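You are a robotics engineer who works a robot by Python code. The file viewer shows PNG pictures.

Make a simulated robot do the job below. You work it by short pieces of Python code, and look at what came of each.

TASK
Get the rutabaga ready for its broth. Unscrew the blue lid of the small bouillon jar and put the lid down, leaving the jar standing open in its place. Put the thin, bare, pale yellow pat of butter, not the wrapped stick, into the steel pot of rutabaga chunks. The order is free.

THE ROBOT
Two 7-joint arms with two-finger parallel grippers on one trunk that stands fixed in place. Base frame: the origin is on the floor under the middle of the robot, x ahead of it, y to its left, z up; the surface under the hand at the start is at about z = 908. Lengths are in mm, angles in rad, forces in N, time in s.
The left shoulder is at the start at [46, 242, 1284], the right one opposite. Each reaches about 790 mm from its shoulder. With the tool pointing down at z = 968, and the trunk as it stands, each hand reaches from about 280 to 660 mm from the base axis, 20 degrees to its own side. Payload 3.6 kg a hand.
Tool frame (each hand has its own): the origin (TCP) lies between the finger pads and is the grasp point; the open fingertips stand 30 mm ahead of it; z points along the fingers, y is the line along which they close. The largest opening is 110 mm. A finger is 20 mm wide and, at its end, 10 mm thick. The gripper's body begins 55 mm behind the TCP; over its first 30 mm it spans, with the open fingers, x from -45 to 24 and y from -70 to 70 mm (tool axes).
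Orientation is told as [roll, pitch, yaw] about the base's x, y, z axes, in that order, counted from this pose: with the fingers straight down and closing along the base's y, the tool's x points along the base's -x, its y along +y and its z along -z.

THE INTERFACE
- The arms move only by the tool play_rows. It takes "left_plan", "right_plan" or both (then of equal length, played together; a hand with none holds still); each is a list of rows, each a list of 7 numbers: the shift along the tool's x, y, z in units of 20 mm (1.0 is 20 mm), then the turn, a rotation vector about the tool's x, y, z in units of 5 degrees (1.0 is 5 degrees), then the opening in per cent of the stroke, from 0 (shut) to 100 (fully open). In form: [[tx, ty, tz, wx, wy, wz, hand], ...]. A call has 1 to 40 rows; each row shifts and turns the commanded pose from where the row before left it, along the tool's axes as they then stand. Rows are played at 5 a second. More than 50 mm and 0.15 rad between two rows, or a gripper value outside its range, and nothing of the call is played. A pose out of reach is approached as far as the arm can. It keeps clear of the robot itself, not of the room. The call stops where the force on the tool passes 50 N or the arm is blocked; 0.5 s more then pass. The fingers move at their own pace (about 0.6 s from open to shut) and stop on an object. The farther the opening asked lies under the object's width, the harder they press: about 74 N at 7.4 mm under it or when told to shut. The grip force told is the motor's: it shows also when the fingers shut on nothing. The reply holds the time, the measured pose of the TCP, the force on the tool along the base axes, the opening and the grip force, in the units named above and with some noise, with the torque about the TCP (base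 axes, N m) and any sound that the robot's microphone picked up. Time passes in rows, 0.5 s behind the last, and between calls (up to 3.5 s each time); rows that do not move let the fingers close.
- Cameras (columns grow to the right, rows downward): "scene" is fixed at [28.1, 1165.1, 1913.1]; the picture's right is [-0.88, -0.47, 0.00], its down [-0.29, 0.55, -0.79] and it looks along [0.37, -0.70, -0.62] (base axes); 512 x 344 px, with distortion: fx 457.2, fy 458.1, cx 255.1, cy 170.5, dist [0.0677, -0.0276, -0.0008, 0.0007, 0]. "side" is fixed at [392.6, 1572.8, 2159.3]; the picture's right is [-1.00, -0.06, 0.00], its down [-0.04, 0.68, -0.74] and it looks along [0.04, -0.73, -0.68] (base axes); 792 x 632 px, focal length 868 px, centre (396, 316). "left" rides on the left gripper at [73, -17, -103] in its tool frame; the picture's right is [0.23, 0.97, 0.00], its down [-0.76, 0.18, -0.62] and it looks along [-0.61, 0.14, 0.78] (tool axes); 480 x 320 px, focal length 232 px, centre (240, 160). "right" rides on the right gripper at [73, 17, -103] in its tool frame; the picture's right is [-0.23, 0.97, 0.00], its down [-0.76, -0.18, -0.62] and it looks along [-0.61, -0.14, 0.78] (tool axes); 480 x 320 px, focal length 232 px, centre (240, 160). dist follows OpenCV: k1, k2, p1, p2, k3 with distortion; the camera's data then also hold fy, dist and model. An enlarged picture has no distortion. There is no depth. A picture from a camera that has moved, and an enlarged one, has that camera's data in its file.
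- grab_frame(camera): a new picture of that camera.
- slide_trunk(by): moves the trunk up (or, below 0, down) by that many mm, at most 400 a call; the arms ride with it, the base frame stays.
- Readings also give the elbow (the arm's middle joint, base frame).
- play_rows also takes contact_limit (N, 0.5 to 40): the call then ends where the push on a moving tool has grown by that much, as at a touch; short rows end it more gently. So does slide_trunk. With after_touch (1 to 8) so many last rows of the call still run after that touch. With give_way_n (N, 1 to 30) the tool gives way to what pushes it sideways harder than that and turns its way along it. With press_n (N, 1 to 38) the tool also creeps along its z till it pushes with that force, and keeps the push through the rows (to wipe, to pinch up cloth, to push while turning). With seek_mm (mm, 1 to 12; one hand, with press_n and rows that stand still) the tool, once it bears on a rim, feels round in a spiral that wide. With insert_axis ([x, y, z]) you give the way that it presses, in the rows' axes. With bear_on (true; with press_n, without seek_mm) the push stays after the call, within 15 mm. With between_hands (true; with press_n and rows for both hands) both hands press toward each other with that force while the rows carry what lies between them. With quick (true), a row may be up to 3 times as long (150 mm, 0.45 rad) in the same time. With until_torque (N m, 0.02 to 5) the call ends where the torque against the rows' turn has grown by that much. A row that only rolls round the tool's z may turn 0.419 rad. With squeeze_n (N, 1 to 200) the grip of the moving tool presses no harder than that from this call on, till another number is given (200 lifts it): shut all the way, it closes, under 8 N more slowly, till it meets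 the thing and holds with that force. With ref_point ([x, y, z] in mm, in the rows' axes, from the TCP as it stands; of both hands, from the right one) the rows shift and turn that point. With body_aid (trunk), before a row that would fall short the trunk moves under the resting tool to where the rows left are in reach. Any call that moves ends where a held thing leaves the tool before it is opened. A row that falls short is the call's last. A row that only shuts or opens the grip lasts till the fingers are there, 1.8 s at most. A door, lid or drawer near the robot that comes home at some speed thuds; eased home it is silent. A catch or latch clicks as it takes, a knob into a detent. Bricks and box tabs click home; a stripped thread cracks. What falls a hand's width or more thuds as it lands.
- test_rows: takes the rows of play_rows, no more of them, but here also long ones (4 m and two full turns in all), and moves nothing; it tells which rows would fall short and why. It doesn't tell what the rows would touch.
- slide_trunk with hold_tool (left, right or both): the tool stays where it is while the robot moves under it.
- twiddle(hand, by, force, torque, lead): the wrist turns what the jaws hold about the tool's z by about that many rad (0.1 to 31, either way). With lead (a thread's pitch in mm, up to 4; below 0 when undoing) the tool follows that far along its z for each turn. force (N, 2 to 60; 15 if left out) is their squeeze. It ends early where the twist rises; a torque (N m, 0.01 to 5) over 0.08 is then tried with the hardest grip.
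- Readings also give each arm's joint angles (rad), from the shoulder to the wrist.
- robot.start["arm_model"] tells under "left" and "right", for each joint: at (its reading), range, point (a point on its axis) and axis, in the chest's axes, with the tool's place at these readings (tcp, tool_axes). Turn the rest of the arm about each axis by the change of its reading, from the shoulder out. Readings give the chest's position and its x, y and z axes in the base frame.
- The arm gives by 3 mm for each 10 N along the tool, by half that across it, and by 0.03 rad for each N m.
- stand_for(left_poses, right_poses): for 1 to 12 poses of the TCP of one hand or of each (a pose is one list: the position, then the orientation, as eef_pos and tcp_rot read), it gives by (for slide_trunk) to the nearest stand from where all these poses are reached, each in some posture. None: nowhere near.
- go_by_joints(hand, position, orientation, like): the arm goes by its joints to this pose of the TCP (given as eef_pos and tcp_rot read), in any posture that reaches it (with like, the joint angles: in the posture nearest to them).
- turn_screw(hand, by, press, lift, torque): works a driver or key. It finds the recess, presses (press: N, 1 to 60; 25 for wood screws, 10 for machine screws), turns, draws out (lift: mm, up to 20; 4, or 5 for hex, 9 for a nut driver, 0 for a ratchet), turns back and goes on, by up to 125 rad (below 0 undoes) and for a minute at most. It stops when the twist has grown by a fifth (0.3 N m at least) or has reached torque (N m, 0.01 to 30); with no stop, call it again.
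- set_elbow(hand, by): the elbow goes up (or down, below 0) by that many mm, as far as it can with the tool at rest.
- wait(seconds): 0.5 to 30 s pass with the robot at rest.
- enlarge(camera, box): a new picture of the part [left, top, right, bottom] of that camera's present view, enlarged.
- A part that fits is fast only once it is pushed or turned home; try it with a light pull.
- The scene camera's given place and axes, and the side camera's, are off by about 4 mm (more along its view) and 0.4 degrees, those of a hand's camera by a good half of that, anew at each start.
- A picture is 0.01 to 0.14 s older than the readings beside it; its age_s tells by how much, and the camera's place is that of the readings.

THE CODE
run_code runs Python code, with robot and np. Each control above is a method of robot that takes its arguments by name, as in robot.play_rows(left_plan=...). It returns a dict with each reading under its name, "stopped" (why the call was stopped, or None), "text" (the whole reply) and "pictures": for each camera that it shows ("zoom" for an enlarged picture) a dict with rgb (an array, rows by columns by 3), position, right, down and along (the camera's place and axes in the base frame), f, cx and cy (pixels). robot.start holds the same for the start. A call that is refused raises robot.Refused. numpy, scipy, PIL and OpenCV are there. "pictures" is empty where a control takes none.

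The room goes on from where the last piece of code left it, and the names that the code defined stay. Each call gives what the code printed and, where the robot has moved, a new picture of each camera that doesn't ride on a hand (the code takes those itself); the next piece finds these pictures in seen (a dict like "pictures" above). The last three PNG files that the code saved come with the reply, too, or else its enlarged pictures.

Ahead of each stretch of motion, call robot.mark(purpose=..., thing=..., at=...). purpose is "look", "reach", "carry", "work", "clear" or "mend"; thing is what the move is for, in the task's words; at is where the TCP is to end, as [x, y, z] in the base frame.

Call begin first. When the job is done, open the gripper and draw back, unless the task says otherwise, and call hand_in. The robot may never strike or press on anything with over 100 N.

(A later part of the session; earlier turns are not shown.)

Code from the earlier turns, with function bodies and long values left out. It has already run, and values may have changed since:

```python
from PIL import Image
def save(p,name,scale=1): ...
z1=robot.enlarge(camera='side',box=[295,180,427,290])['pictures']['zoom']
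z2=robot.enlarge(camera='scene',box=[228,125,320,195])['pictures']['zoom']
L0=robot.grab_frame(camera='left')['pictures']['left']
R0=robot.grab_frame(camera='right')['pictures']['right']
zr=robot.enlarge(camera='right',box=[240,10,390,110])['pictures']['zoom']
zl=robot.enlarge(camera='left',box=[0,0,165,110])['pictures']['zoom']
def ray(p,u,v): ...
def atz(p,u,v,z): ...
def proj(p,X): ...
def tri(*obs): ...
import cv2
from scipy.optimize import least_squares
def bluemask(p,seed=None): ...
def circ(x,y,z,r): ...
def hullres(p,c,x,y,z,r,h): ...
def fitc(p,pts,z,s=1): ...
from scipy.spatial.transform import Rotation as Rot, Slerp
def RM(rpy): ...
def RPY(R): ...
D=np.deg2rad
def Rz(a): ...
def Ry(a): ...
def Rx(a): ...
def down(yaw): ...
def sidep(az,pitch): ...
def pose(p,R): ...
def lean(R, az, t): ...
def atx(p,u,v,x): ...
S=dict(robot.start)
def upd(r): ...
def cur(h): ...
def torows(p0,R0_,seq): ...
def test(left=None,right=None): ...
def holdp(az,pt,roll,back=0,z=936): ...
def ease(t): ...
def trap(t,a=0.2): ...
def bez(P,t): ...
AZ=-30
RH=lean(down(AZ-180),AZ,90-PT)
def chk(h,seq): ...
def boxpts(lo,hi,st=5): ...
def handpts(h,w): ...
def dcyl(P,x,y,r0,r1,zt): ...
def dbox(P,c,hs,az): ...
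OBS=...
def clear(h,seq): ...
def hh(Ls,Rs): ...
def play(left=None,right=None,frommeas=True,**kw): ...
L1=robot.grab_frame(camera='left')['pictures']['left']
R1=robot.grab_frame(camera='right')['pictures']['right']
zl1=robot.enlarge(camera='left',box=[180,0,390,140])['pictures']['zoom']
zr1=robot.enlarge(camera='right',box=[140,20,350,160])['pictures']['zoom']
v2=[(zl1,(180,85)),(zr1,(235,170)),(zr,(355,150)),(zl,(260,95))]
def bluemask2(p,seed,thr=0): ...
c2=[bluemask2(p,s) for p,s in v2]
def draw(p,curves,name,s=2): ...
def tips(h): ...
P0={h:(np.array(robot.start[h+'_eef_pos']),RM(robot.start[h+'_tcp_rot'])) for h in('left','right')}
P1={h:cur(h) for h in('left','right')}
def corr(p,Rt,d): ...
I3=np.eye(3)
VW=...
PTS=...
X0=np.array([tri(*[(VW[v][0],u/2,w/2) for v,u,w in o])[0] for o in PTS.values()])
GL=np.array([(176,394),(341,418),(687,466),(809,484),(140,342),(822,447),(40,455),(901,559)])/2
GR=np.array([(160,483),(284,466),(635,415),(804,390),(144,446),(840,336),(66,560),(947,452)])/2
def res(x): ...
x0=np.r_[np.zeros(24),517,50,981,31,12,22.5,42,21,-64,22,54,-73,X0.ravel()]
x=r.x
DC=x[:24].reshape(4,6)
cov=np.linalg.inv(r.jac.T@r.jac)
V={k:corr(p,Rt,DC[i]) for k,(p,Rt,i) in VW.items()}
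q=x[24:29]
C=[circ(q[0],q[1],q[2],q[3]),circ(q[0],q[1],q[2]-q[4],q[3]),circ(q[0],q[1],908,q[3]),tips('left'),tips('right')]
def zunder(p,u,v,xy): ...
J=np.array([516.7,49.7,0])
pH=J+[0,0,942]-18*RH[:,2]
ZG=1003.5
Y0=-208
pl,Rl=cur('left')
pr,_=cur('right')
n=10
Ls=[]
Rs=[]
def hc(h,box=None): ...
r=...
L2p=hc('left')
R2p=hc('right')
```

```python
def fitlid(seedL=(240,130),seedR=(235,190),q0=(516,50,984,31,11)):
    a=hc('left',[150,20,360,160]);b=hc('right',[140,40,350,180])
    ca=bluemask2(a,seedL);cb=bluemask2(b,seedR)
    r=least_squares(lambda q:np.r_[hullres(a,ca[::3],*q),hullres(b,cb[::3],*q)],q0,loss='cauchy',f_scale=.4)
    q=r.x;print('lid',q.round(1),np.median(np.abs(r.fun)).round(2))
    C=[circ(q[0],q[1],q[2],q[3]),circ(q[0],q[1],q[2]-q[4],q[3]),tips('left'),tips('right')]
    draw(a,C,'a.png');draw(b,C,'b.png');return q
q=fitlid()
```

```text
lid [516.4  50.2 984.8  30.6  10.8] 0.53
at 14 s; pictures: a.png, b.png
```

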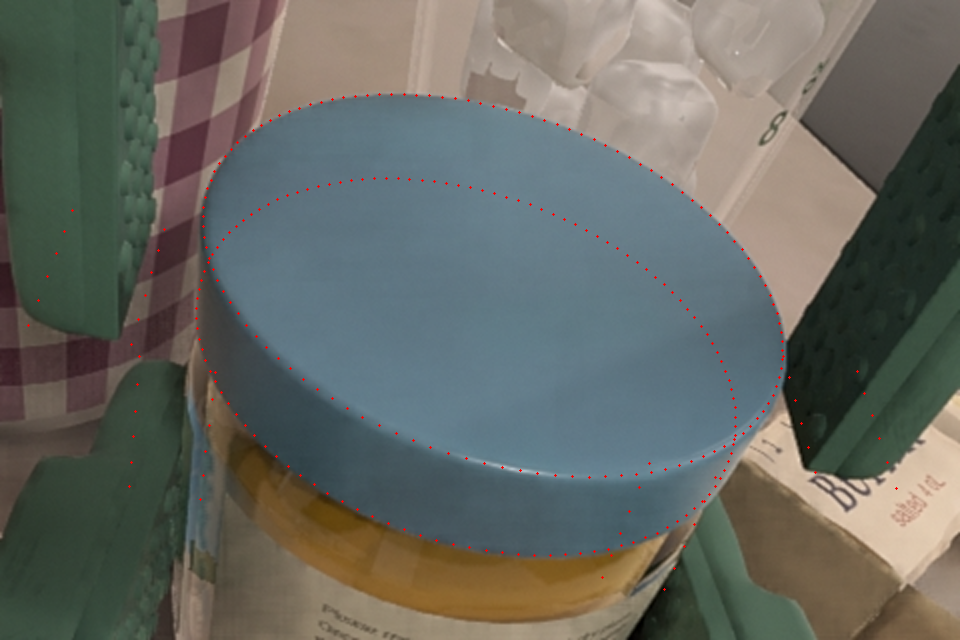

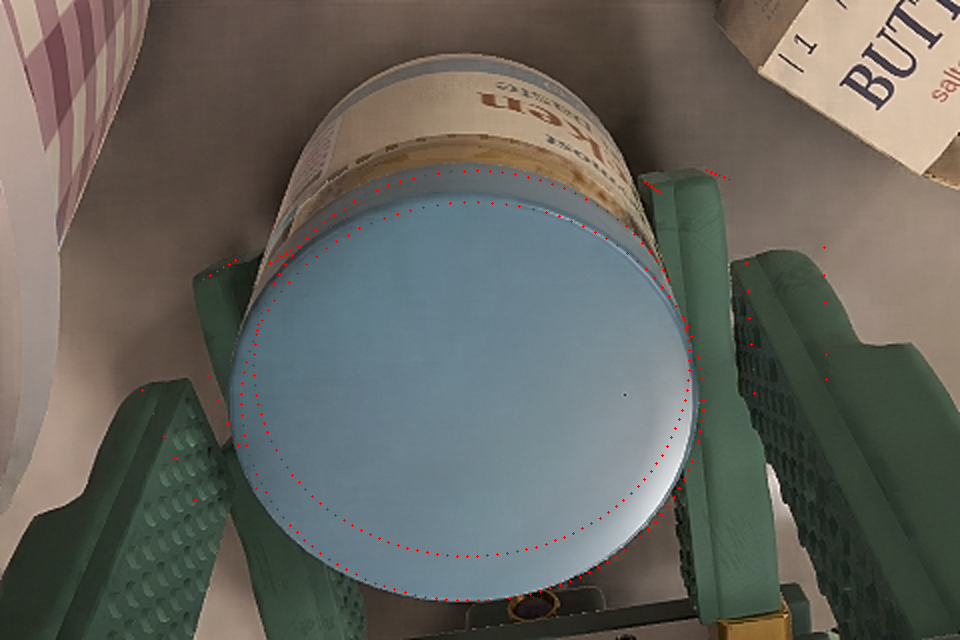

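```python
robot.mark(purpose='work',thing='blue lid of the bouillon jar',at=[516.5,50.3,1005.0])
pr,Rr=cur('right')
d=Rr.T@np.array([1.1,1.3,0.5])/20
def turnrows(deg,n,g,rise=0):
    s=np.diff([float(trap(i/n,0.3)) for i in range(n+1)])
    return [[0,0,float(-rise*k/20),0,0,float(-deg*k/5),g] for k in s]
rows=[[*map(float,d),0,0,0,0],[0,0,0,0,0,0,0],[0,0,0,0,0,0,0],[0,0,0,0,0,0,0]]
r=upd(robot.play_rows(right_plan=rows,squeeze_n=55))
def brief(r):
    print('t',r['t'],'stopped',r['stopped'])
    for h in('left','right'): print(' ',h,r[h+'_eef_pos'],r[h+'_tcp_rot'],'F',r.get(h+'_mean force',r[h+'_ft_force']),'T',r[h+'_ft_torque'],'w',r[h+'_width'],r[h+'_grasp_force'])
    for l in r['text'].split('\n'):
        if 'sound' in l or 'hear' in l: print(l)
brief(r)
if not r['stopped'] and r['right_grasp_force']>40:
    r=upd(robot.play_rows(right_plan=turnrows(93,10,0,0.8)));print(r['text'])
save(hc('left'),'a.png',2);save(hc('right'),'b.png',2)
```

```text
t 14.8 stopped None
  left [500.7, 59.1, 948.2] [0.02, 1.307, 2.64] F [1.36, 2.74, -0.02] T [-0.08, 0.07, 0.01] w 61.0 58.8
  right [516.5, 50.7, 1003.8] [0.007, 0.004, 2.649] F [-1.41, -2.99, 0.05] T [-0.05, 0.02, 0.07] w 61.4 44.4
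t: 17.1
left_eef_pos: [500.7, 58.7, 947.9]
left_tcp_rot: [0.028, 1.305, 2.65]
left_ft_force: [2.3, 3.4, 0.0]
left_ft_torque: [-0.1, 0.11, 0.06]
left_width: 61.0
left_grasp_force: 58.1
left_joint angles: [1.138, 0.595, -1.911, 1.794, -0.384, -1.002, -0.913]
left_elbow: [279.6, 395.8, 1142.4]
right_eef_pos: [516.4, 51.3, 1004.3]
right_tcp_rot: [0.001, -0.002, -2.01]
right_ft_force: [-1.4, -2.5, 0.2]
right_ft_torque: [-0.01, 0.04, -0.02]
right_width: 61.2
right_grasp_force: 42.5
right_joint angles: [1.527, -0.099, -1.705, 0.949, -2.107, 1.682, -0.581]
right_elbow: [353.4, -183.1, 1244.7]
right joints allow a turn about the tool's z of: [3.84, -2.443]
trunk travel left (down, up): [-399.0, 364.0]
chest position: [28.0, -0.7, 1285.0]
chest axes: [[0.9972, 0.0, -0.0747], [0.0, 1.0, -0.0001], [0.0747, 0.0001, 0.9972]]
at 17 s; pictures: scene, side, a.png, b.png
```

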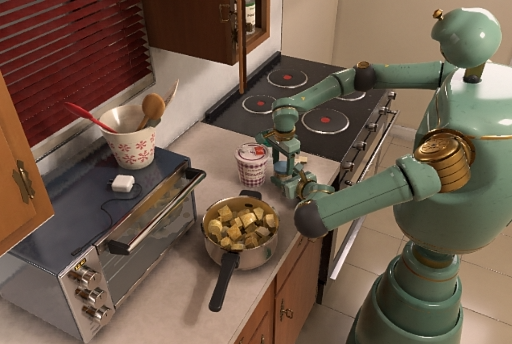

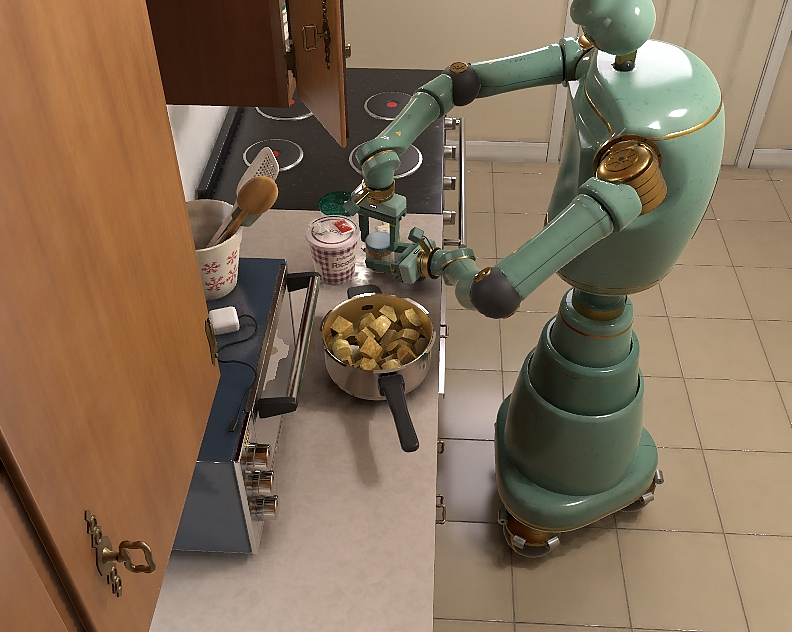

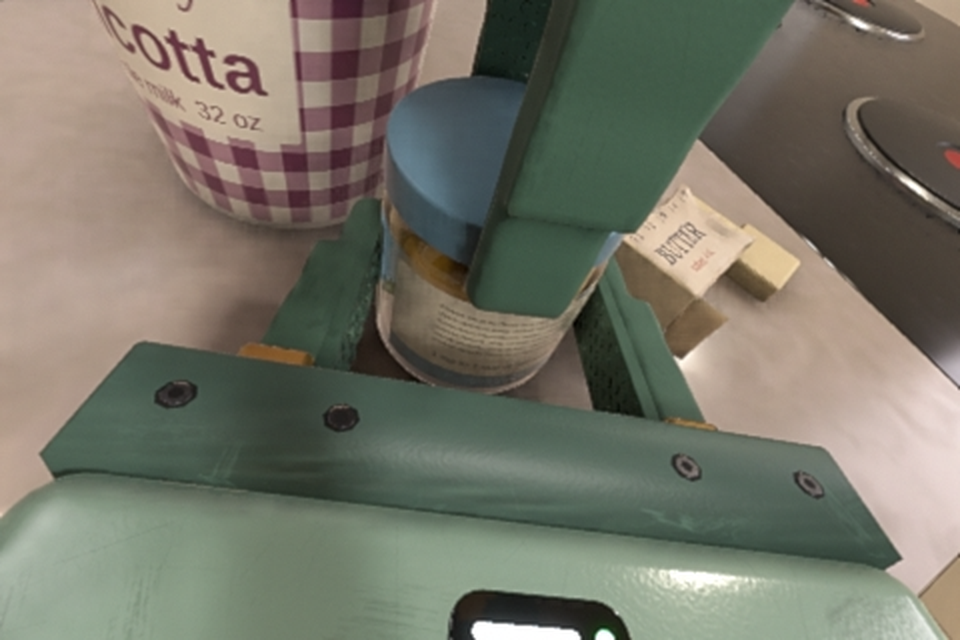

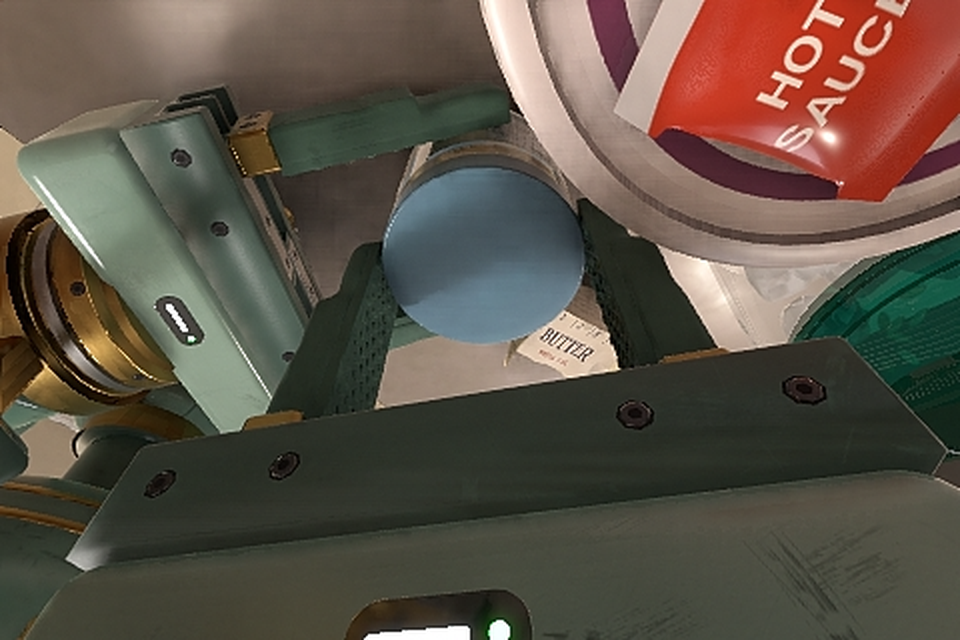

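```python
GO=71/1.1
def stroke(dxyz=(0,0,0),rise=0.8):
    _,Rr=cur('right');d=Rr.T@np.array(dxyz,float)/20
    rows=[[0,0,0,0,0,0,GO]]
    back=turnrows(-93,7,GO);back[0][:3]=[float(v) for v in d]
    if np.any(d): back=turnrows(-93,8,GO);back[0][:3]=[float(v) for v in d]
    rows+=back+[[0,0,0,0,0,0,0],[0,0,0,0,0,0,0]]+turnrows(93,8,0,rise)+[[0,0,0,0,0,0,0]]*2
    r=upd(robot.play_rows(right_plan=rows));brief(r);return r
r=stroke((-0.4,-0.7,0),2.0)
save(hc('left',[150,20,360,160]),'a.png',2)
```

```text
t 22.4 stopped None
  left [501.2, 58.1, 948.6] [0.02, 1.301, 2.637] F [2.7, 0.96, 0.57] T [-0.04, 0.15, 0.06] w 61.0 58.6
  right [516.7, 50.9, 1005.6] [0.003, -0.002, -2.01] F [-2.34, -0.78, -0.87] T [-0.01, 0.06, 0.0] w 61.6 43.7
at 22 s; pictures: scene, side, a.png
```

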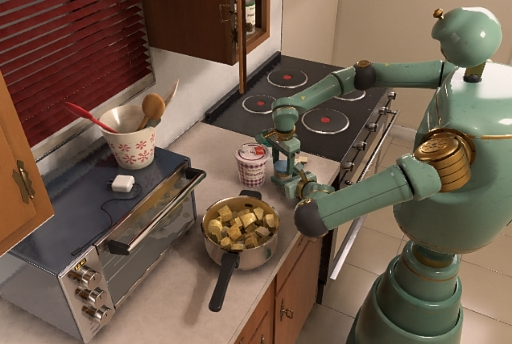

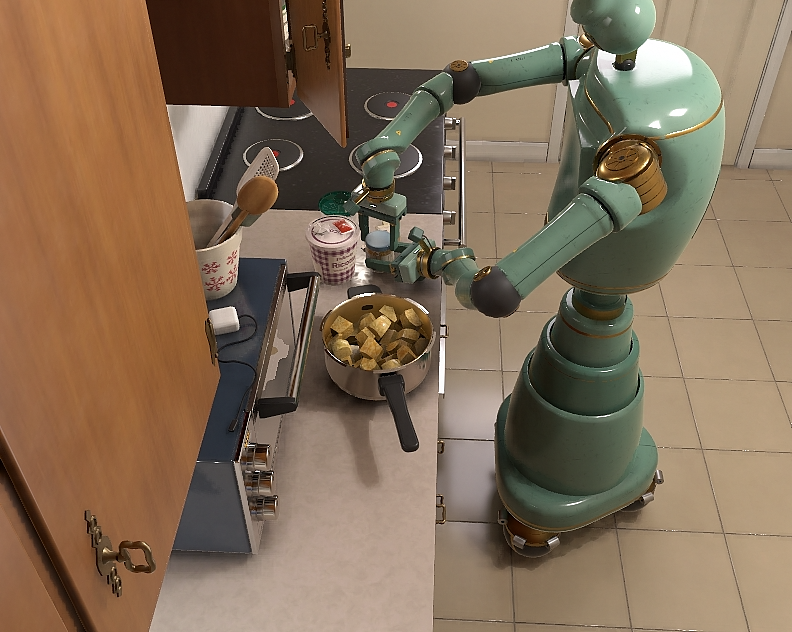

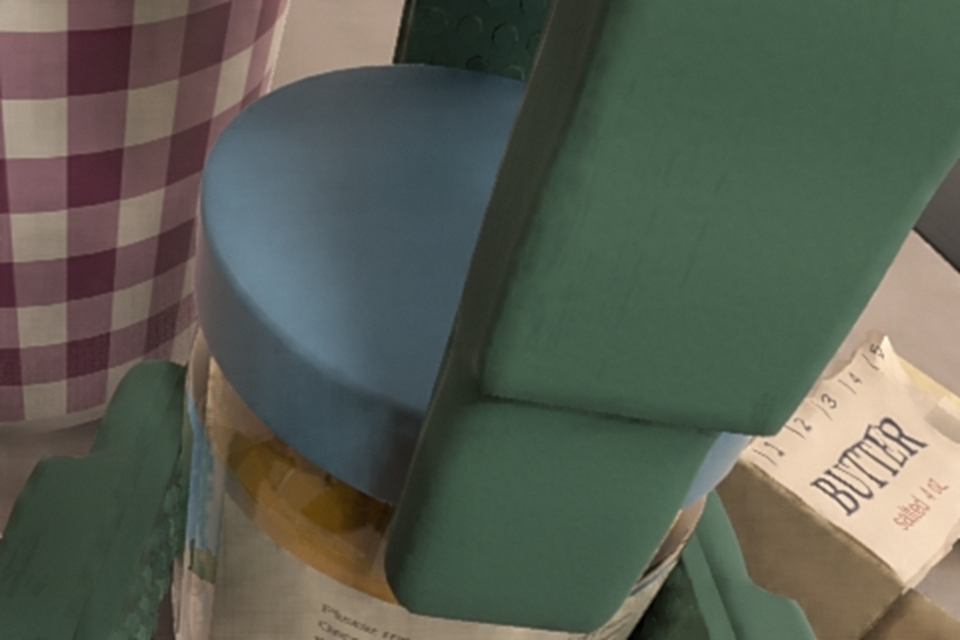

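```python
r=stroke((-0.5,0,-0.5),3.0)
save(hc('left',[150,20,360,160]),'a.png',2)
```

```text
t 27.9 stopped None
  left [500.9, 57.9, 948.4] [0.016, 1.303, 2.635] F [1.73, 1.05, 0.03] T [0.02, 0.11, 0.03] w 61.0 58.9
  right [516.4, 49.8, 1007.8] [0.002, 0.0, -2.008] F [-2.46, -1.73, 0.31] T [-0.04, 0.08, -0.01] w 61.8 43.9
at 28 s; pictures: scene, side, a.png
```

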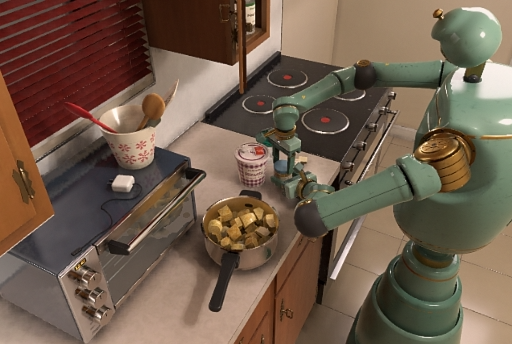

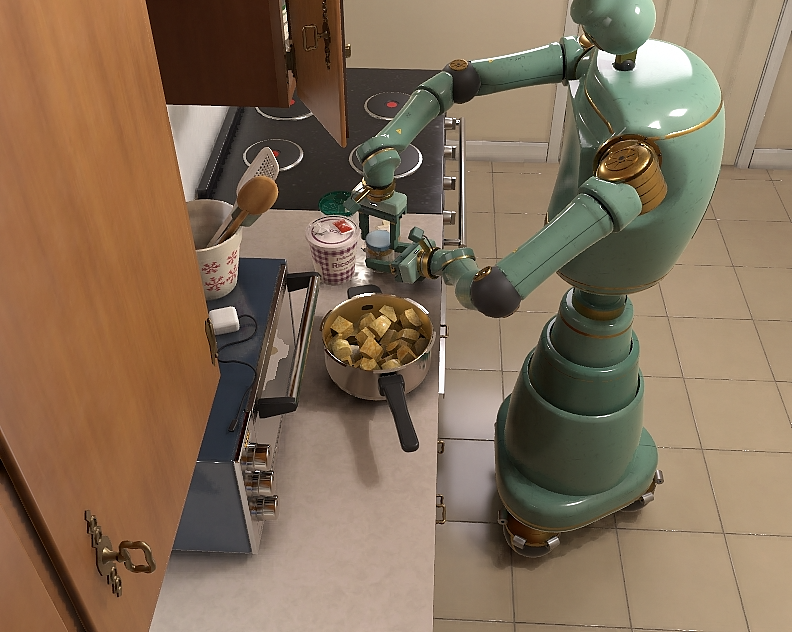

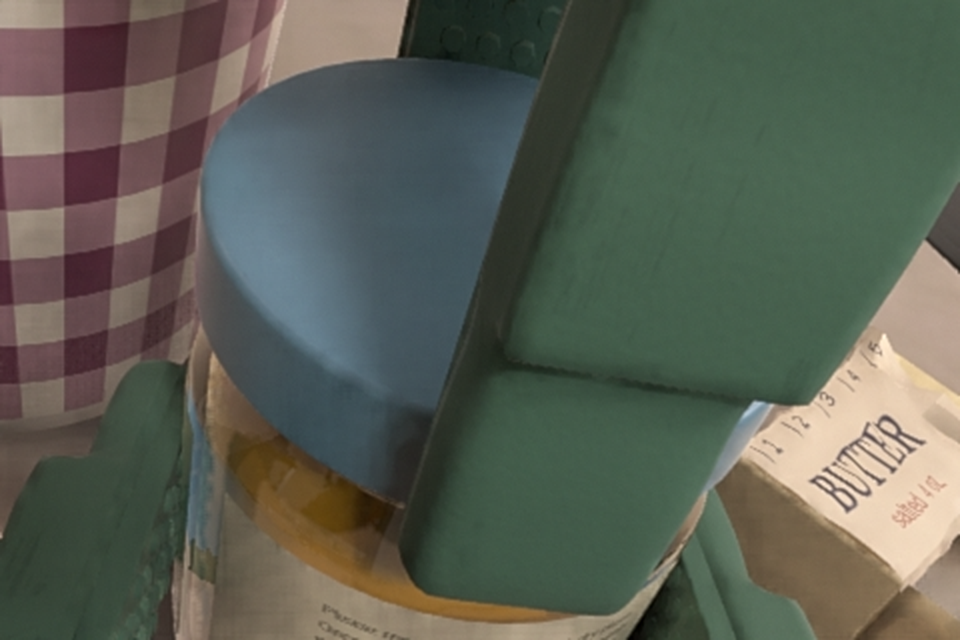

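```python
PUT=np.array([432.,-62,0])
robot.mark(purpose='carry',thing='blue lid of the bouillon jar',at=[432.,-62.,944.])
_,Rr=cur('right')
rows=[[*map(float,Rr.T@np.array(d)/20),0,0,0,0] for d in [(-.3,-.2,2),(-.2,-.2,4),(0,0,5),(0,0,5),(0,0,5)]]
r=upd(robot.play_rows(right_plan=rows,contact_limit=6));brief(r)
save(hc('left'),'a.png',2)
save(robot.enlarge(camera='side',box=[320,190,452,295])['pictures']['zoom'],'c.png')
```

```text
t 29.2 stopped None
  left [500.6, 57.4, 947.5] [0.012, 1.304, 2.627] F [0.1, -0.5, -0.3] T [0.03, 0.02, 0.0] w 61.0 59.1
  right [515.9, 49.9, 1030.4] [0.004, 0.001, -2.01] F [-0.2, 0.4, -0.2] T [0.0, 0.01, -0.01] w 61.8 44.1
at 29 s; pictures: scene, side, a.png, c.png
```

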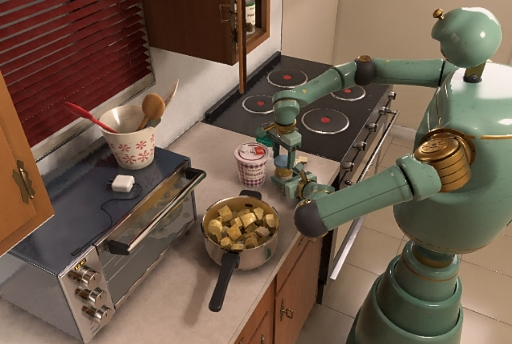

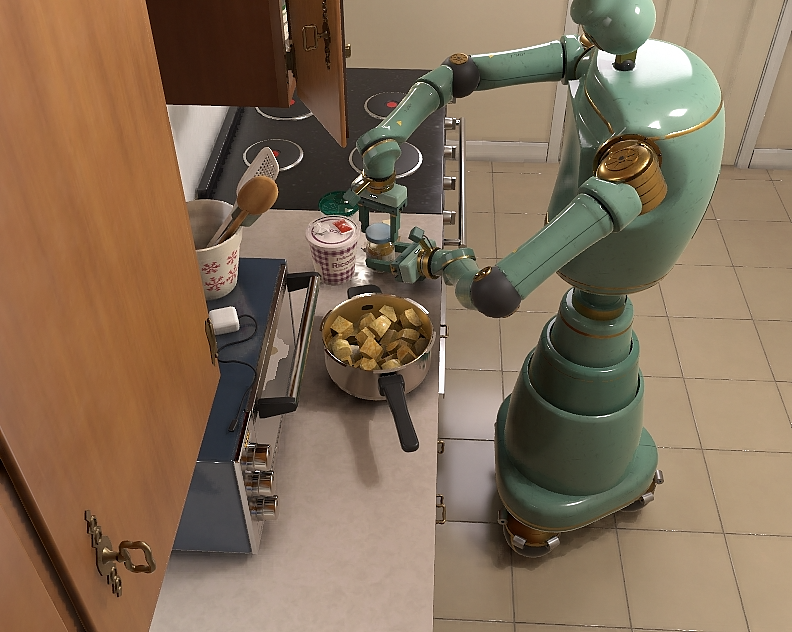

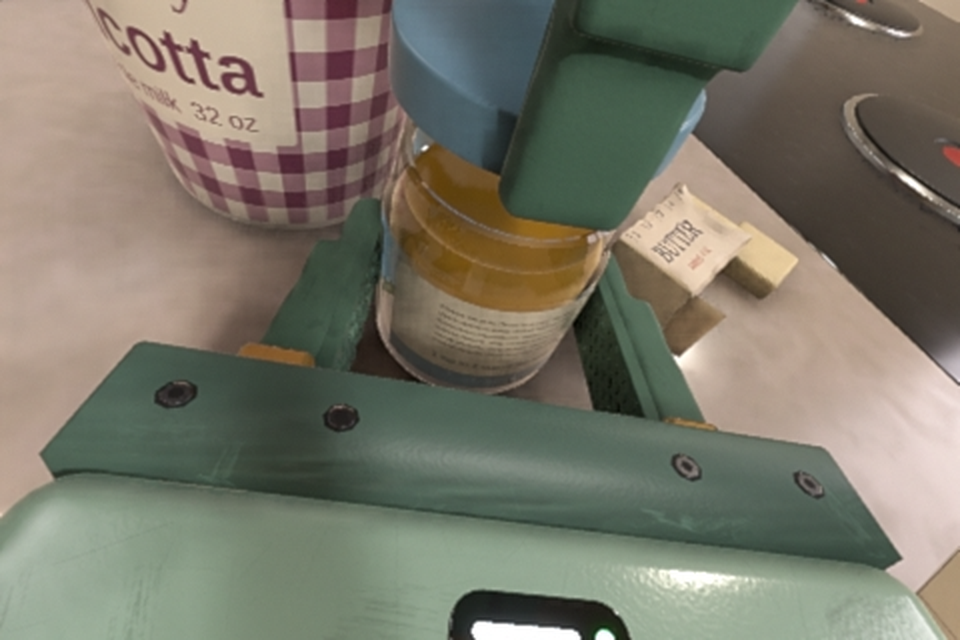

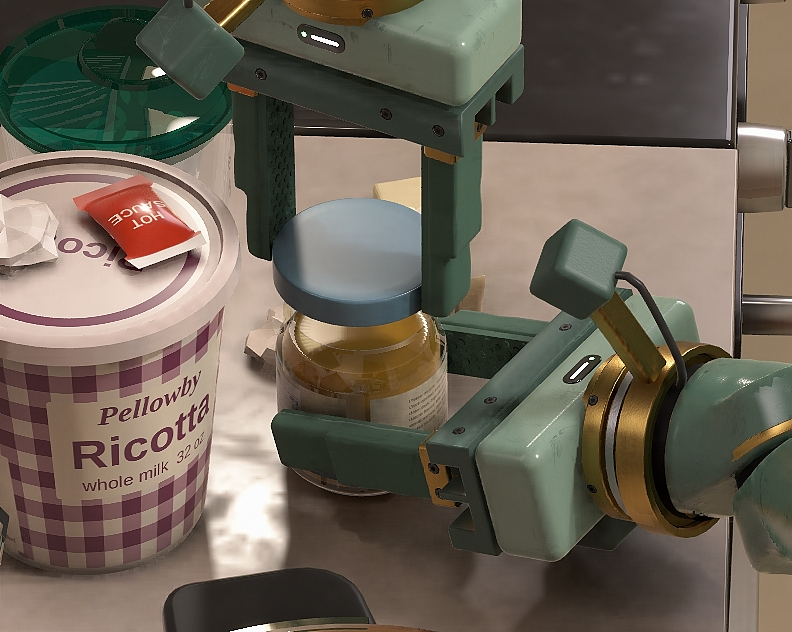

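```python
OBS['counter']=lambda P:dbox(P,np.array([700,400,457]),np.array([326,1200,457]),0)
OBS['jar']=lambda P:dcyl(P,J[0],J[1],31.5,31.5,985)
OBS['stick']=lambda P:np.minimum(dbox(P,np.array([508,-35,929]),np.array([18,27,18]),19),dbox(P,np.array([478,-20,929]),np.array([10,4,16]),30))
OBS['pat']=lambda P:dbox(P,np.array([504,-96.5,919]),np.array([15,15,5]),17.5)
PUT=np.array([430.,-60,0])
pr,Rr=cur('right');n=11;Rs=[]
for i in range(1,n+1):
    s=float(trap(i/n,0.25))
    Rs.append((bez([pr,pr+[-15,-50,25],PUT+[0,0,1045],PUT+[0,0,956]],s),down(-115-30*s),0))
Rc=[(p,R,62) for p,R,_ in Rs]
cl=clear('right',Rc);print(cl,hh([(*cur('left'),61)]*n,Rc),chk('right',Rs));tt=test(right=Rs);print(tt)
lidcl=min(min(f(circ(p[0],p[1],p[2]-32,31.5)).min() for f in OBS.values()) for p,_,_ in Rs);print(lidcl)
if tt.startswith('every') and min(v[0] for v in cl.values())>6 and lidcl>6:
    r=upd(robot.play_rows(right_plan=torows(*cur('right'),Rs)));brief(r)
    if not r['stopped']:
        r=upd(robot.play_rows(right_plan=[[0,0,.15,0,0,0,0]]*2+[[0,0,.075,0,0,0,0]]*10,contact_limit=2.5));brief(r)
    save(hc('right'),'a.png',2);save(hc('left'),'b.png',2)
    save(robot.enlarge(camera='side',box=[340,170,472,275])['pictures']['zoom'],'c.png')
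```

```text
{'counter': (12, 10), 'ricotta': (17, 0), 'green': (33, 1), 'jar': (17, 0), 'pot': (183, 0), 'pothandle': (142, 0), 'stick': (38, 7), 'paper': (70, 0), 'door': (80, 0), 'cab': (119, 0), 'oven': (147, 0), 'pat': (24, 10)} (28, 0) (np.float64(23.3), np.float64(0.063))
every row is in reach
10.0
t 31.7 stopped None
  left [500.6, 57.3, 947.5] [0.01, 1.304, 2.626] F [-0.8, 0.0, 0.4] T [-0.03, 0.05, -0.03] w 61.0 58.8
  right [430.5, -59.7, 954.7] [0.003, -0.001, -2.528] F [0.4, -0.1, 0.3] T [-0.02, 0.01, 0.01] w 61.8 43.8
t 33.7 stopped stopped in row 7 (right hand): the force on the tool changed by as much as was asked; the commanded pose now lies on the row's line, as far along as the tool got
  left [500.5, 57.3, 947.5] [0.01, 1.304, 2.627] F [-0.2, 0.3, -0.3] T [0.0, 0.02, -0.01] w 61.0 58.7
  right [429.9, -59.5, 944.3] [0.003, -0.001, -2.526] F [-0.3, 0.0, 0.1] T [0.05, 0.02, 0.03] w 61.8 44.0
at 34 s; pictures: scene, side, a.png, b.png, c.png
```

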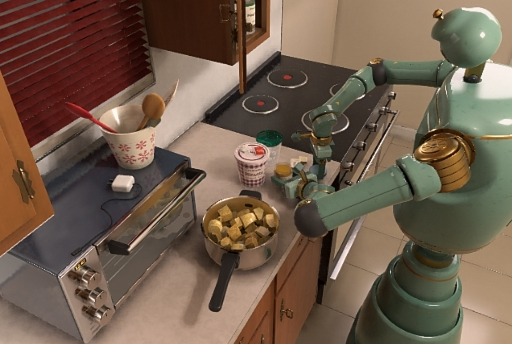

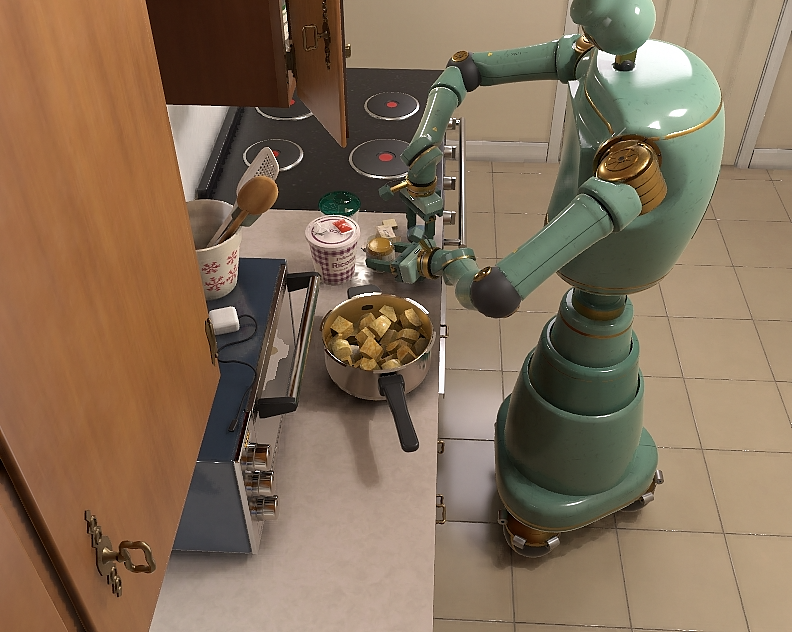

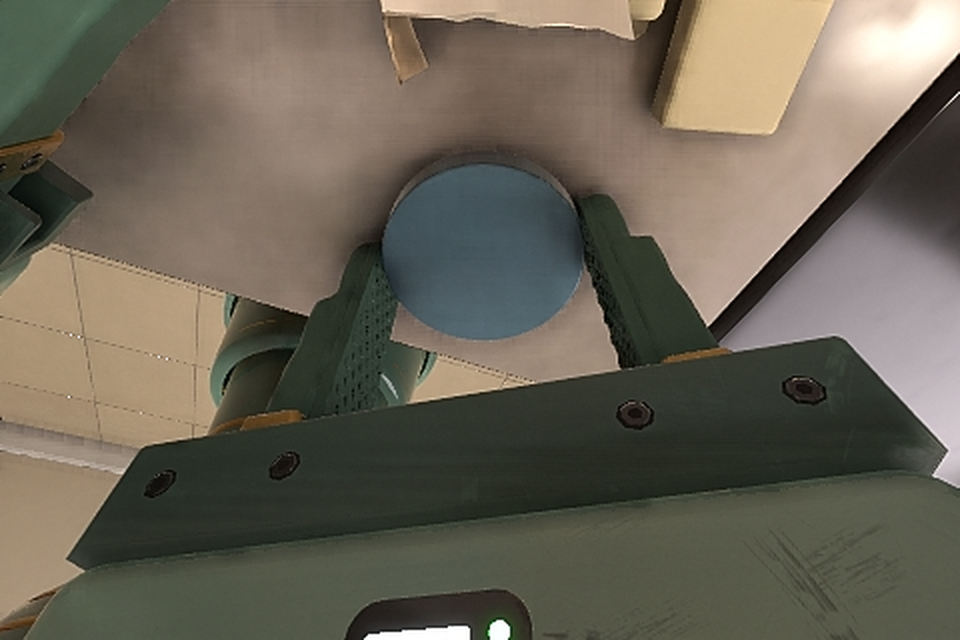

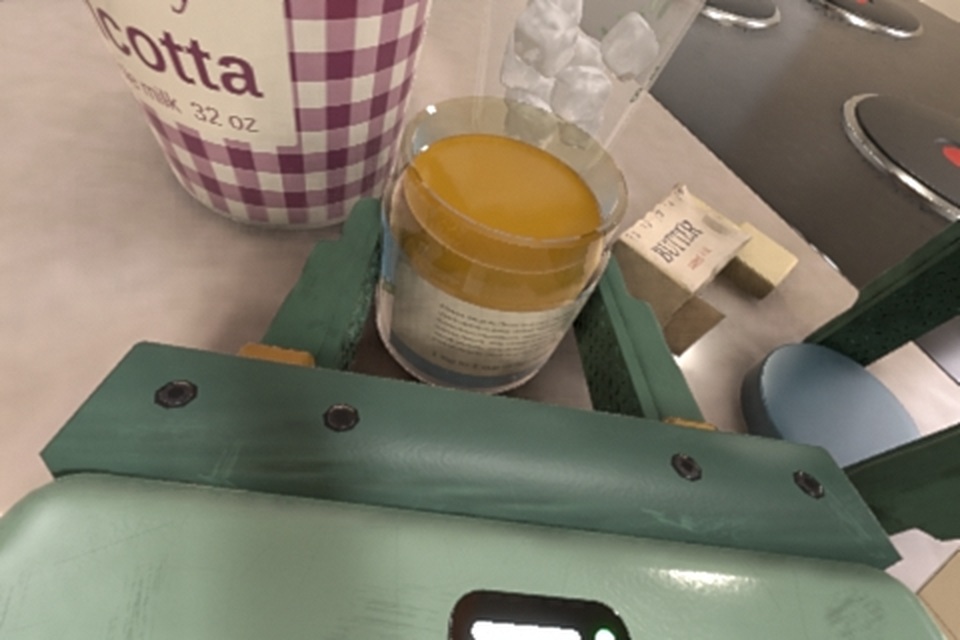

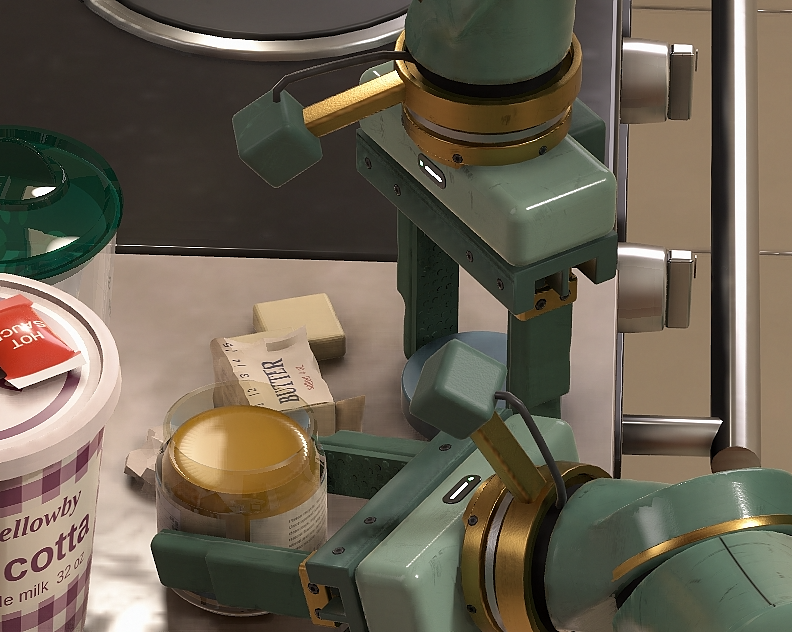

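```python
R3=hc('right');L3=hc('left')
print([atz(R3,u/2,v/2,923.5).round(1) for u,v in [(662,125),(774,134),(697,0),(833,0)]])
print([atz(V['zr'],u/2,v/2,923.5).round(1) for u,v in [(66,302),(155,248),(201,338),(113,391)]])
print([atz(L3,u/2,v/2,923.5).round(1) for u,v in [(797,260),(767,286),(744,222)]])
PAT=np.array([503.8,-96.5,914.])
pl,Rl=cur('left');pr,Rr=cur('right')
n=12;Ls=[(pl,Rl,80)]*2;Rs=[(pr,Rr,78)]*2
pB=pl-75*RH[:,2]+[0,0,12]
for i in range(1,n+1):
    s=float(trap(i/n,0.3))
    Ls.append((bez([pl,pl-50*RH[:,2],pB],s),Rl,80))
    Rs.append((bez([pr,pr+[0,0,110],(420,-130,1100),(400,-340,1130)],s),down(-145+25*s),78))
print(clear('left',Ls),clear('right',Rs),hh(Ls,Rs),chk('right',Rs),test(Ls,Rs))
def topat(yaw,tl,n=16,p0=pB):
    Rg=lean(down(yaw),-72.5,tl);pg=PAT+[0,0,2]-30*Rg[:,2]
    out=[]
    for i in range(1,n+1):
        s=float(trap(i/n,0.2))
        out.append((bez([p0,p0+[-25,0,70],pg+[-50,50,110],pg+[0,0,50]],s),lean(lean(down(-210+(yaw+210)*s),AZ,75*(1-s)),-72.5,tl*s),80-32*s))
    return out,pg,Rg
for yaw,tl in[(-252.5,0),(-252.5,6),(-72.5,0),(-72.5,6)]:
    o,pg,Rg=topat(yaw,tl);o=o+[(pg,Rg,48),(pg+[0,0,60],Rg,30),((470,0,1060),down(yaw+10),30),((455,200,1085),down(yaw+25),30),((490,370,1060),down(yaw+35),30)]
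    print(yaw,tl,test(Ls+o,Rs+[Rs[-1]]*len(o)),clear('left',o),hh(o,[Rs[-1]]*len(o)))
```

```text
[array([484.4, -85.1, 923.5]), array([ 493.5, -113.5,  923.5]), array([509.4, -76.4, 923.5]), array([ 520.7, -104.3,  923.5])]
[array([ 493.8, -114.9,  923.5]), array([485.1, -86.7, 923.5]), array([513. , -77.3, 923.5]), array([ 522.4, -106. ,  923.5])]
[array([ 494.6, -114.1,  923.5]), array([487.4, -82.8, 923.5]), array([ 522.6, -105.2,  923.5])]
{'counter': (7, 0), 'ricotta': (12, 0), 'green': (70, 1), 'jar': (7, 4), 'pot': (103, 8), 'pothandle': (73, 0), 'stick': (7, 1), 'paper': (27, 0), 'door': (280, 13), 'cab': (345, 1), 'oven': (188, 2), 'pat': (80, 1)} {'counter': (0, 0), 'ricotta': (79, 0), 'green': (45, 1), 'jar': (63, 0), 'pot': (268, 0), 'pothandle': (226, 1), 'stick': (43, 3), 'paper': (97, 3), 'door': (208, 5), 'cab': (199, 7), 'oven': (298, 3), 'pat': (20, 2)} (37, 0) (np.float64(54.7), np.float64(0.052)) every row is in reach
-252.5 0 every row is in reach {'counter': (2, 16), 'ricotta': (74, 6), 'green': (17, 16), 'jar': (30, 6), 'pot': (15, 20), 'pothandle': (46, 19), 'stick': (20, 16), 'paper': (51, 16), 'door': (36, 19), 'cab': (141, 17), 'oven': (18, 20), 'pat': (9, 16)} (109, 15)
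-252.5 6 every row is in reach {'counter': (1, 16), 'ricotta': (74, 6), 'green': (17, 16), 'jar': (30, 7), 'pot': (15, 20), 'pothandle': (46, 19), 'stick': (17, 16), 'paper': (48, 16), 'door': (36, 19), 'cab': (148, 17), 'oven': (18, 20), 'pat': (9, 16)} (133, 17)
-72.5 0 every row is in reach {'counter': (2, 16), 'ricotta': (78, 0), 'green': (17, 16), 'jar': (34, 6), 'pot': (15, 20), 'pothandle': (46, 19), 'stick': (20, 16), 'paper': (51, 16), 'door': (36, 19), 'cab': (141, 17), 'oven': (56, 20), 'pat': (9, 16)} (109, 15)
-72.5 6 every row is in reach {'counter': (1, 16), 'ricotta': (78, 0), 'green': (17, 16), 'jar': (33, 6), 'pot': (15, 20), 'pothandle': (46, 19), 'stick': (17, 16), 'paper': (48, 16), 'door': (36, 19), 'cab': (148, 17), 'oven': (56, 20), 'pat': (9, 16)} (133, 17)
at 34 s; pictures: scene, side
```

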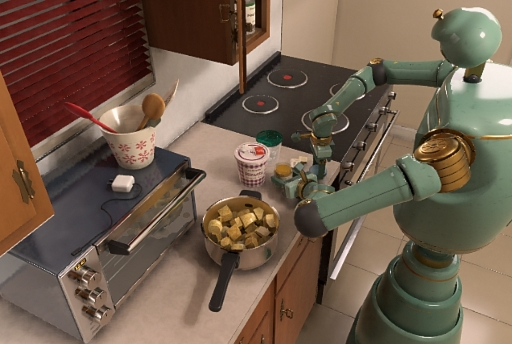

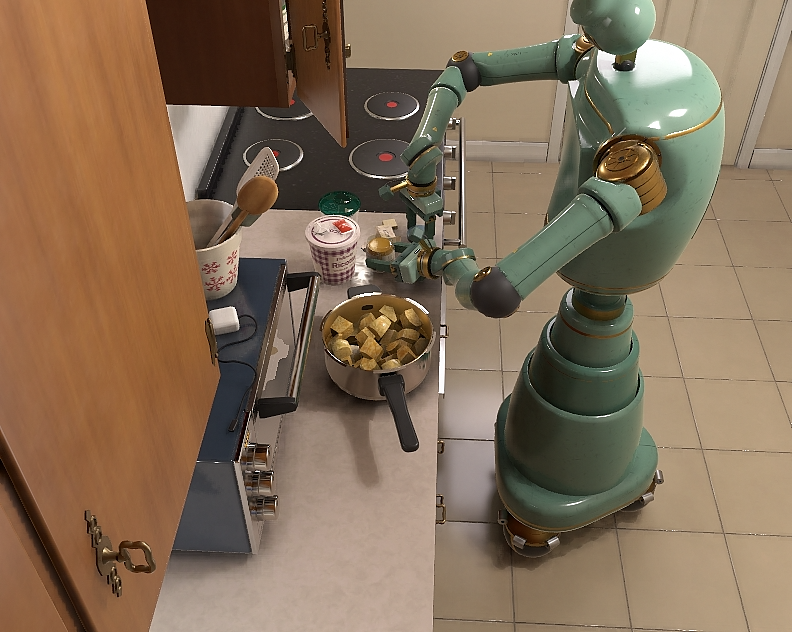

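```python
OBS['lid']=lambda P:dcyl(P,430,-60,32,32,927)
PAT=np.array([503.5,-96.,914.])
pl,Rl=cur('left');pr,Rr=cur('right')
n=14;Ls=[(pl,Rl,80)];Rs=[(pr,Rr,78)]
for i in range(1,n+1):
    s=float(trap(i/n,0.3))
    Ls.append((bez([pl,pl-50*RH[:,2],pB],s),Rl,80))
    Rs.append((bez([pr,pr+[0,0,120],(415,-190,1100),(400,-340,1130)],s),down(-145),78))
tt=test(Ls,Rs);print(tt,chk('right',Rs),clear('right',Rs))
assert tt.startswith('every')
robot.mark(purpose='clear',thing='blue lid and open bouillon jar',at=[400.,-340.,1130.])
r=upd(robot.play_rows(left_plan=torows(*cur('left'),Ls),right_plan=torows(*cur('right'),Rs)));brief(r)
assert not r['stopped']
o,pg,Rg=topat(-252.3,0,16,cur('left')[0])
tt=test(o+[(pg,Rg,48)]);cl=clear('left',o);print(tt,chk('left',o),cl)
assert tt.startswith('every') and min(v[0] for v in cl.values())>12
robot.mark(purpose='reach',thing='bare pale yellow pat of butter',at=[float(v) for v in pg])
r=upd(robot.play_rows(left_plan=torows(*cur('left'),o)));print(r['text'])
L4=hc('left');save(L4,'a.png',2);L4z=hc('left',[160,20,340,140]);save(L4z,'b.png',2)
```

```text
every row is in reach (np.float64(42.5), np.float64(0.006)) {'counter': (0, 0), 'ricotta': (79, 0), 'green': (45, 0), 'jar': (63, 0), 'pot': (268, 0), 'pothandle': (226, 1), 'stick': (43, 0), 'paper': (98, 1), 'door': (211, 4), 'cab': (191, 11), 'oven': (298, 0), 'pat': (20, 0), 'lid': (7, 1)}
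t 37.5 stopped None
  left [438.0, 94.8, 980.1] [0.012, 1.304, 2.627] F [0.6, 0.6, 0.4] T [-0.01, -0.01, 0.03] w 80.2 0.2
  right [397.9, -341.3, 1132.1] [0.0, 0.002, -2.538] F [-0.3, -0.1, -0.4] T [0.0, -0.01, 0.01] w 77.6 0.1
every row is in reach (np.float64(22.2), np.float64(0.117)) {'counter': (43, 0), 'ricotta': (74, 6), 'green': (27, 15), 'jar': (31, 6), 'pot': (103, 0), 'pothandle': (76, 0), 'stick': (27, 15), 'paper': (60, 15), 'door': (171, 15), 'cab': (147, 15), 'oven': (193, 0), 'pat': (43, 15), 'lid': (44, 15)}
t: 41.1
left_eef_pos: [502.2, -97.4, 995.2]
left_tcp_rot: [0.007, -0.002, 1.884]
left_ft_force: [-0.4, 0.0, 0.0]
left_ft_torque: [0.0, 0.02, -0.03]
left_width: 48.3
left_grasp_force: 0.0
left_joint angles: [1.559, -0.276, -1.861, 0.775, 2.18, -1.587, -2.885]
left_elbow: [336.6, 129.5, 1252.6]
right_eef_pos: [398.4, -341.1, 1131.8]
right_tcp_rot: [0.002, 0.002, -2.538]
right_ft_force: [0.0, -0.2, -0.2]
right_ft_torque: [-0.02, 0.03, 0.01]
right_width: 77.6
right_grasp_force: 0.0
right_joint angles: [1.85, 1.23, -1.691, 2.033, -2.119, 1.96, -0.447]
right_elbow: [174.0, -527.5, 1308.1]
left joints allow a turn about the tool's z of: [0.175, -6.109]
trunk travel left (down, up): [-399.0, 364.0]
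chest position: [27.4, -0.3, 1285.3]
chest axes: [[0.9973, 0.0, -0.0736], [0.0, 1.0, 0.0002], [0.0736, -0.0002, 0.9973]]
at 41 s; pictures: scene, side, a.png, b.png
```

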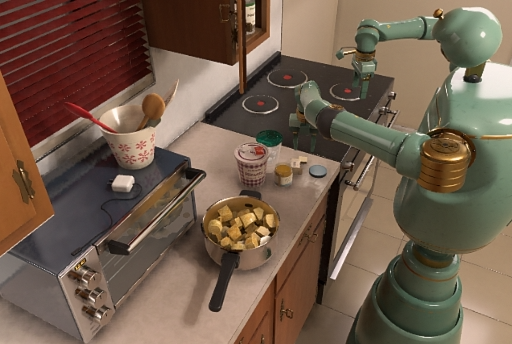

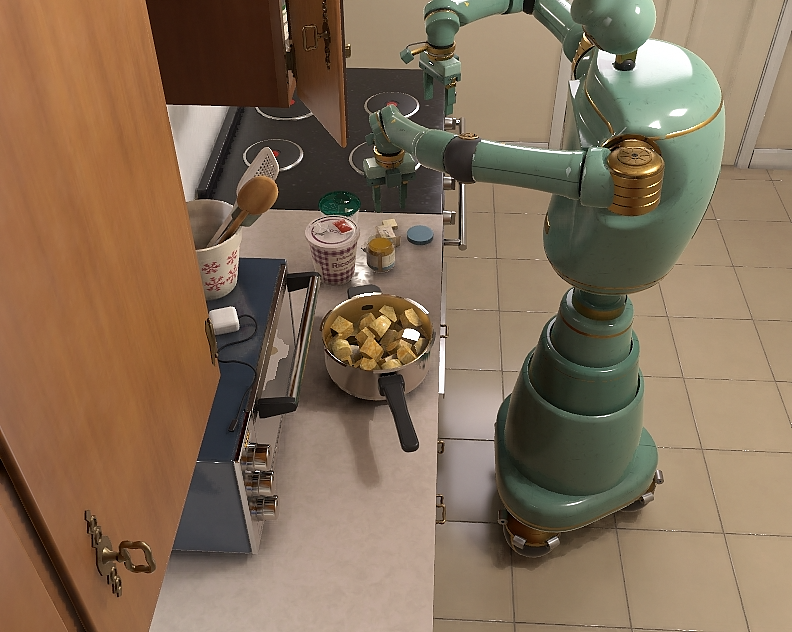

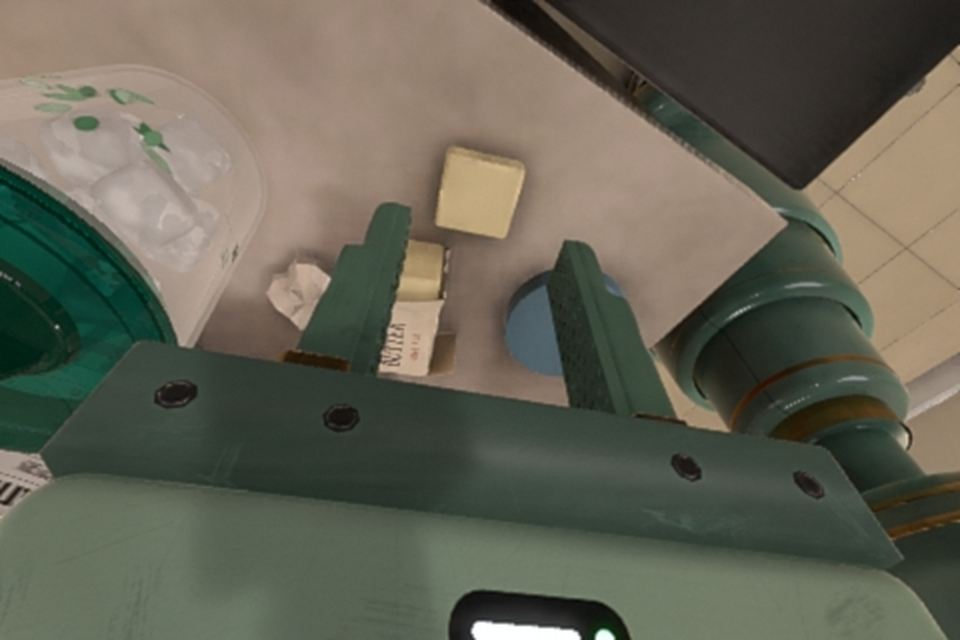

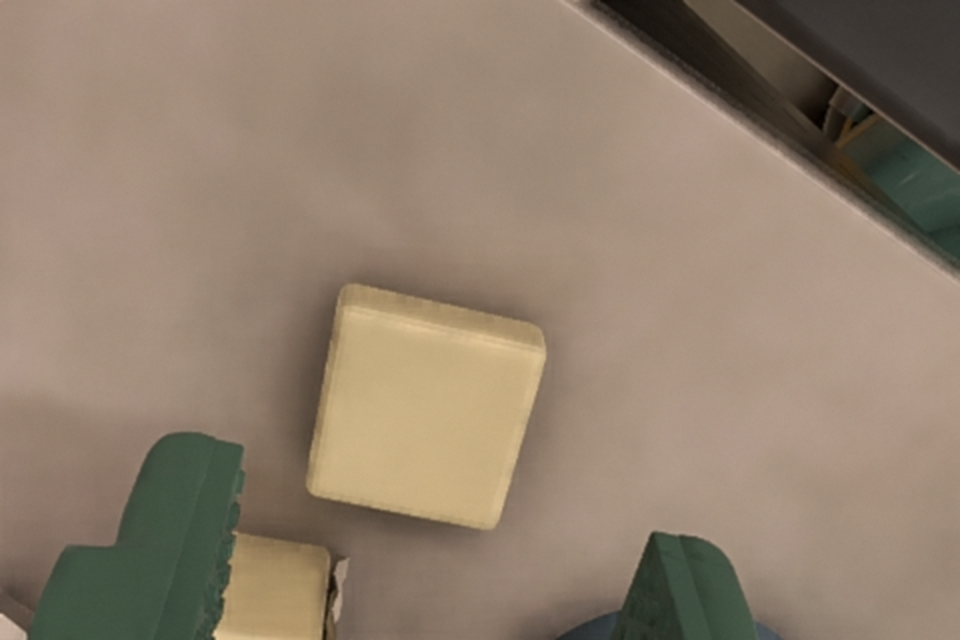

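```python
K=np.array([atz(L4z,u/2,v/2,923.5) for u,v in [(338,303),(548,351),(496,532),(305,493)]]);print(K.round(1),K.mean(0))
e=(K[0]-K[1])+(K[3]-K[2]);az=np.rad2deg(np.arctan2(e[1],e[0]));print(az)
c=(K.mean(0)*2+PAT)/3;pg=np.array([c[0],c[1],945.7])
pl,Rl=cur('left');n=9;o=[]
for i in range(1,n+1):
    s=ease(i/n);o.append((bez([pl,pg+[0,0,25],pg],s),down(-270+az),48-5*s))
print(clear('left',o))
assert np.linalg.norm(pg[:2]-PAT[:2])<4 and abs(az-17.5)<4
r=upd(robot.play_rows(left_plan=torows(pl,Rl,o),contact_limit=4));brief(r)
if r['left_eef_pos'][2]<948:
    r=upd(robot.play_rows(left_plan=[[0,0,0,0,0,0,0]]*3,squeeze_n=5));brief(r)
L5=hc('left');save(L5,'a.png',2)
save(robot.enlarge(camera='side',box=[320,170,452,275])['pictures']['zoom'],'b.png')
zq=robot.enlarge(camera='scene',box=[190,185,295,265])['pictures']['zoom'];save(zq,'c.png',2)
```

```text
[[ 521.9 -106.5  923.5]
 [ 492.9 -115.7  923.5]
 [ 483.5  -87.5  923.5]
 [ 512.5  -78.2  923.5]] [502.6855795  -96.98853475 923.5       ]
17.777390816393964
{'counter': (2, 8), 'ricotta': (99, 8), 'green': (18, 7), 'jar': (68, 8), 'pot': (305, 5), 'pothandle': (262, 6), 'stick': (20, 3), 'paper': (52, 6), 'door': (174, 0), 'cab': (150, 0), 'oven': (334, 3), 'pat': (5, 7), 'lid': (22, 5)}
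t 43.7 stopped None
  left [505.9, -95.9, 945.1] [-0.004, 0.002, 1.875] F [0.2, 0.6, -0.7] T [0.03, 0.01, 0.01] w 42.2 0.0
  right [398.4, -341.2, 1131.8] [0.002, 0.002, -2.538] F [0.0, 0.2, -0.5] T [-0.04, -0.01, -0.02] w 77.6 0.1
t 46.4 stopped None
  left [505.6, -96.6, 946.6] [-0.009, -0.002, 1.876] F [0.15, 0.12, 0.4] T [0.02, 0.0, -0.01] w 18.8 10.5
  right [398.3, -341.2, 1131.8] [0.002, 0.002, -2.538] F [-0.02, 0.04, -0.01] T [0.01, -0.03, 0.0] w 77.6 0.0
at 46 s; pictures: scene, side, a.png, b.png, c.png
```

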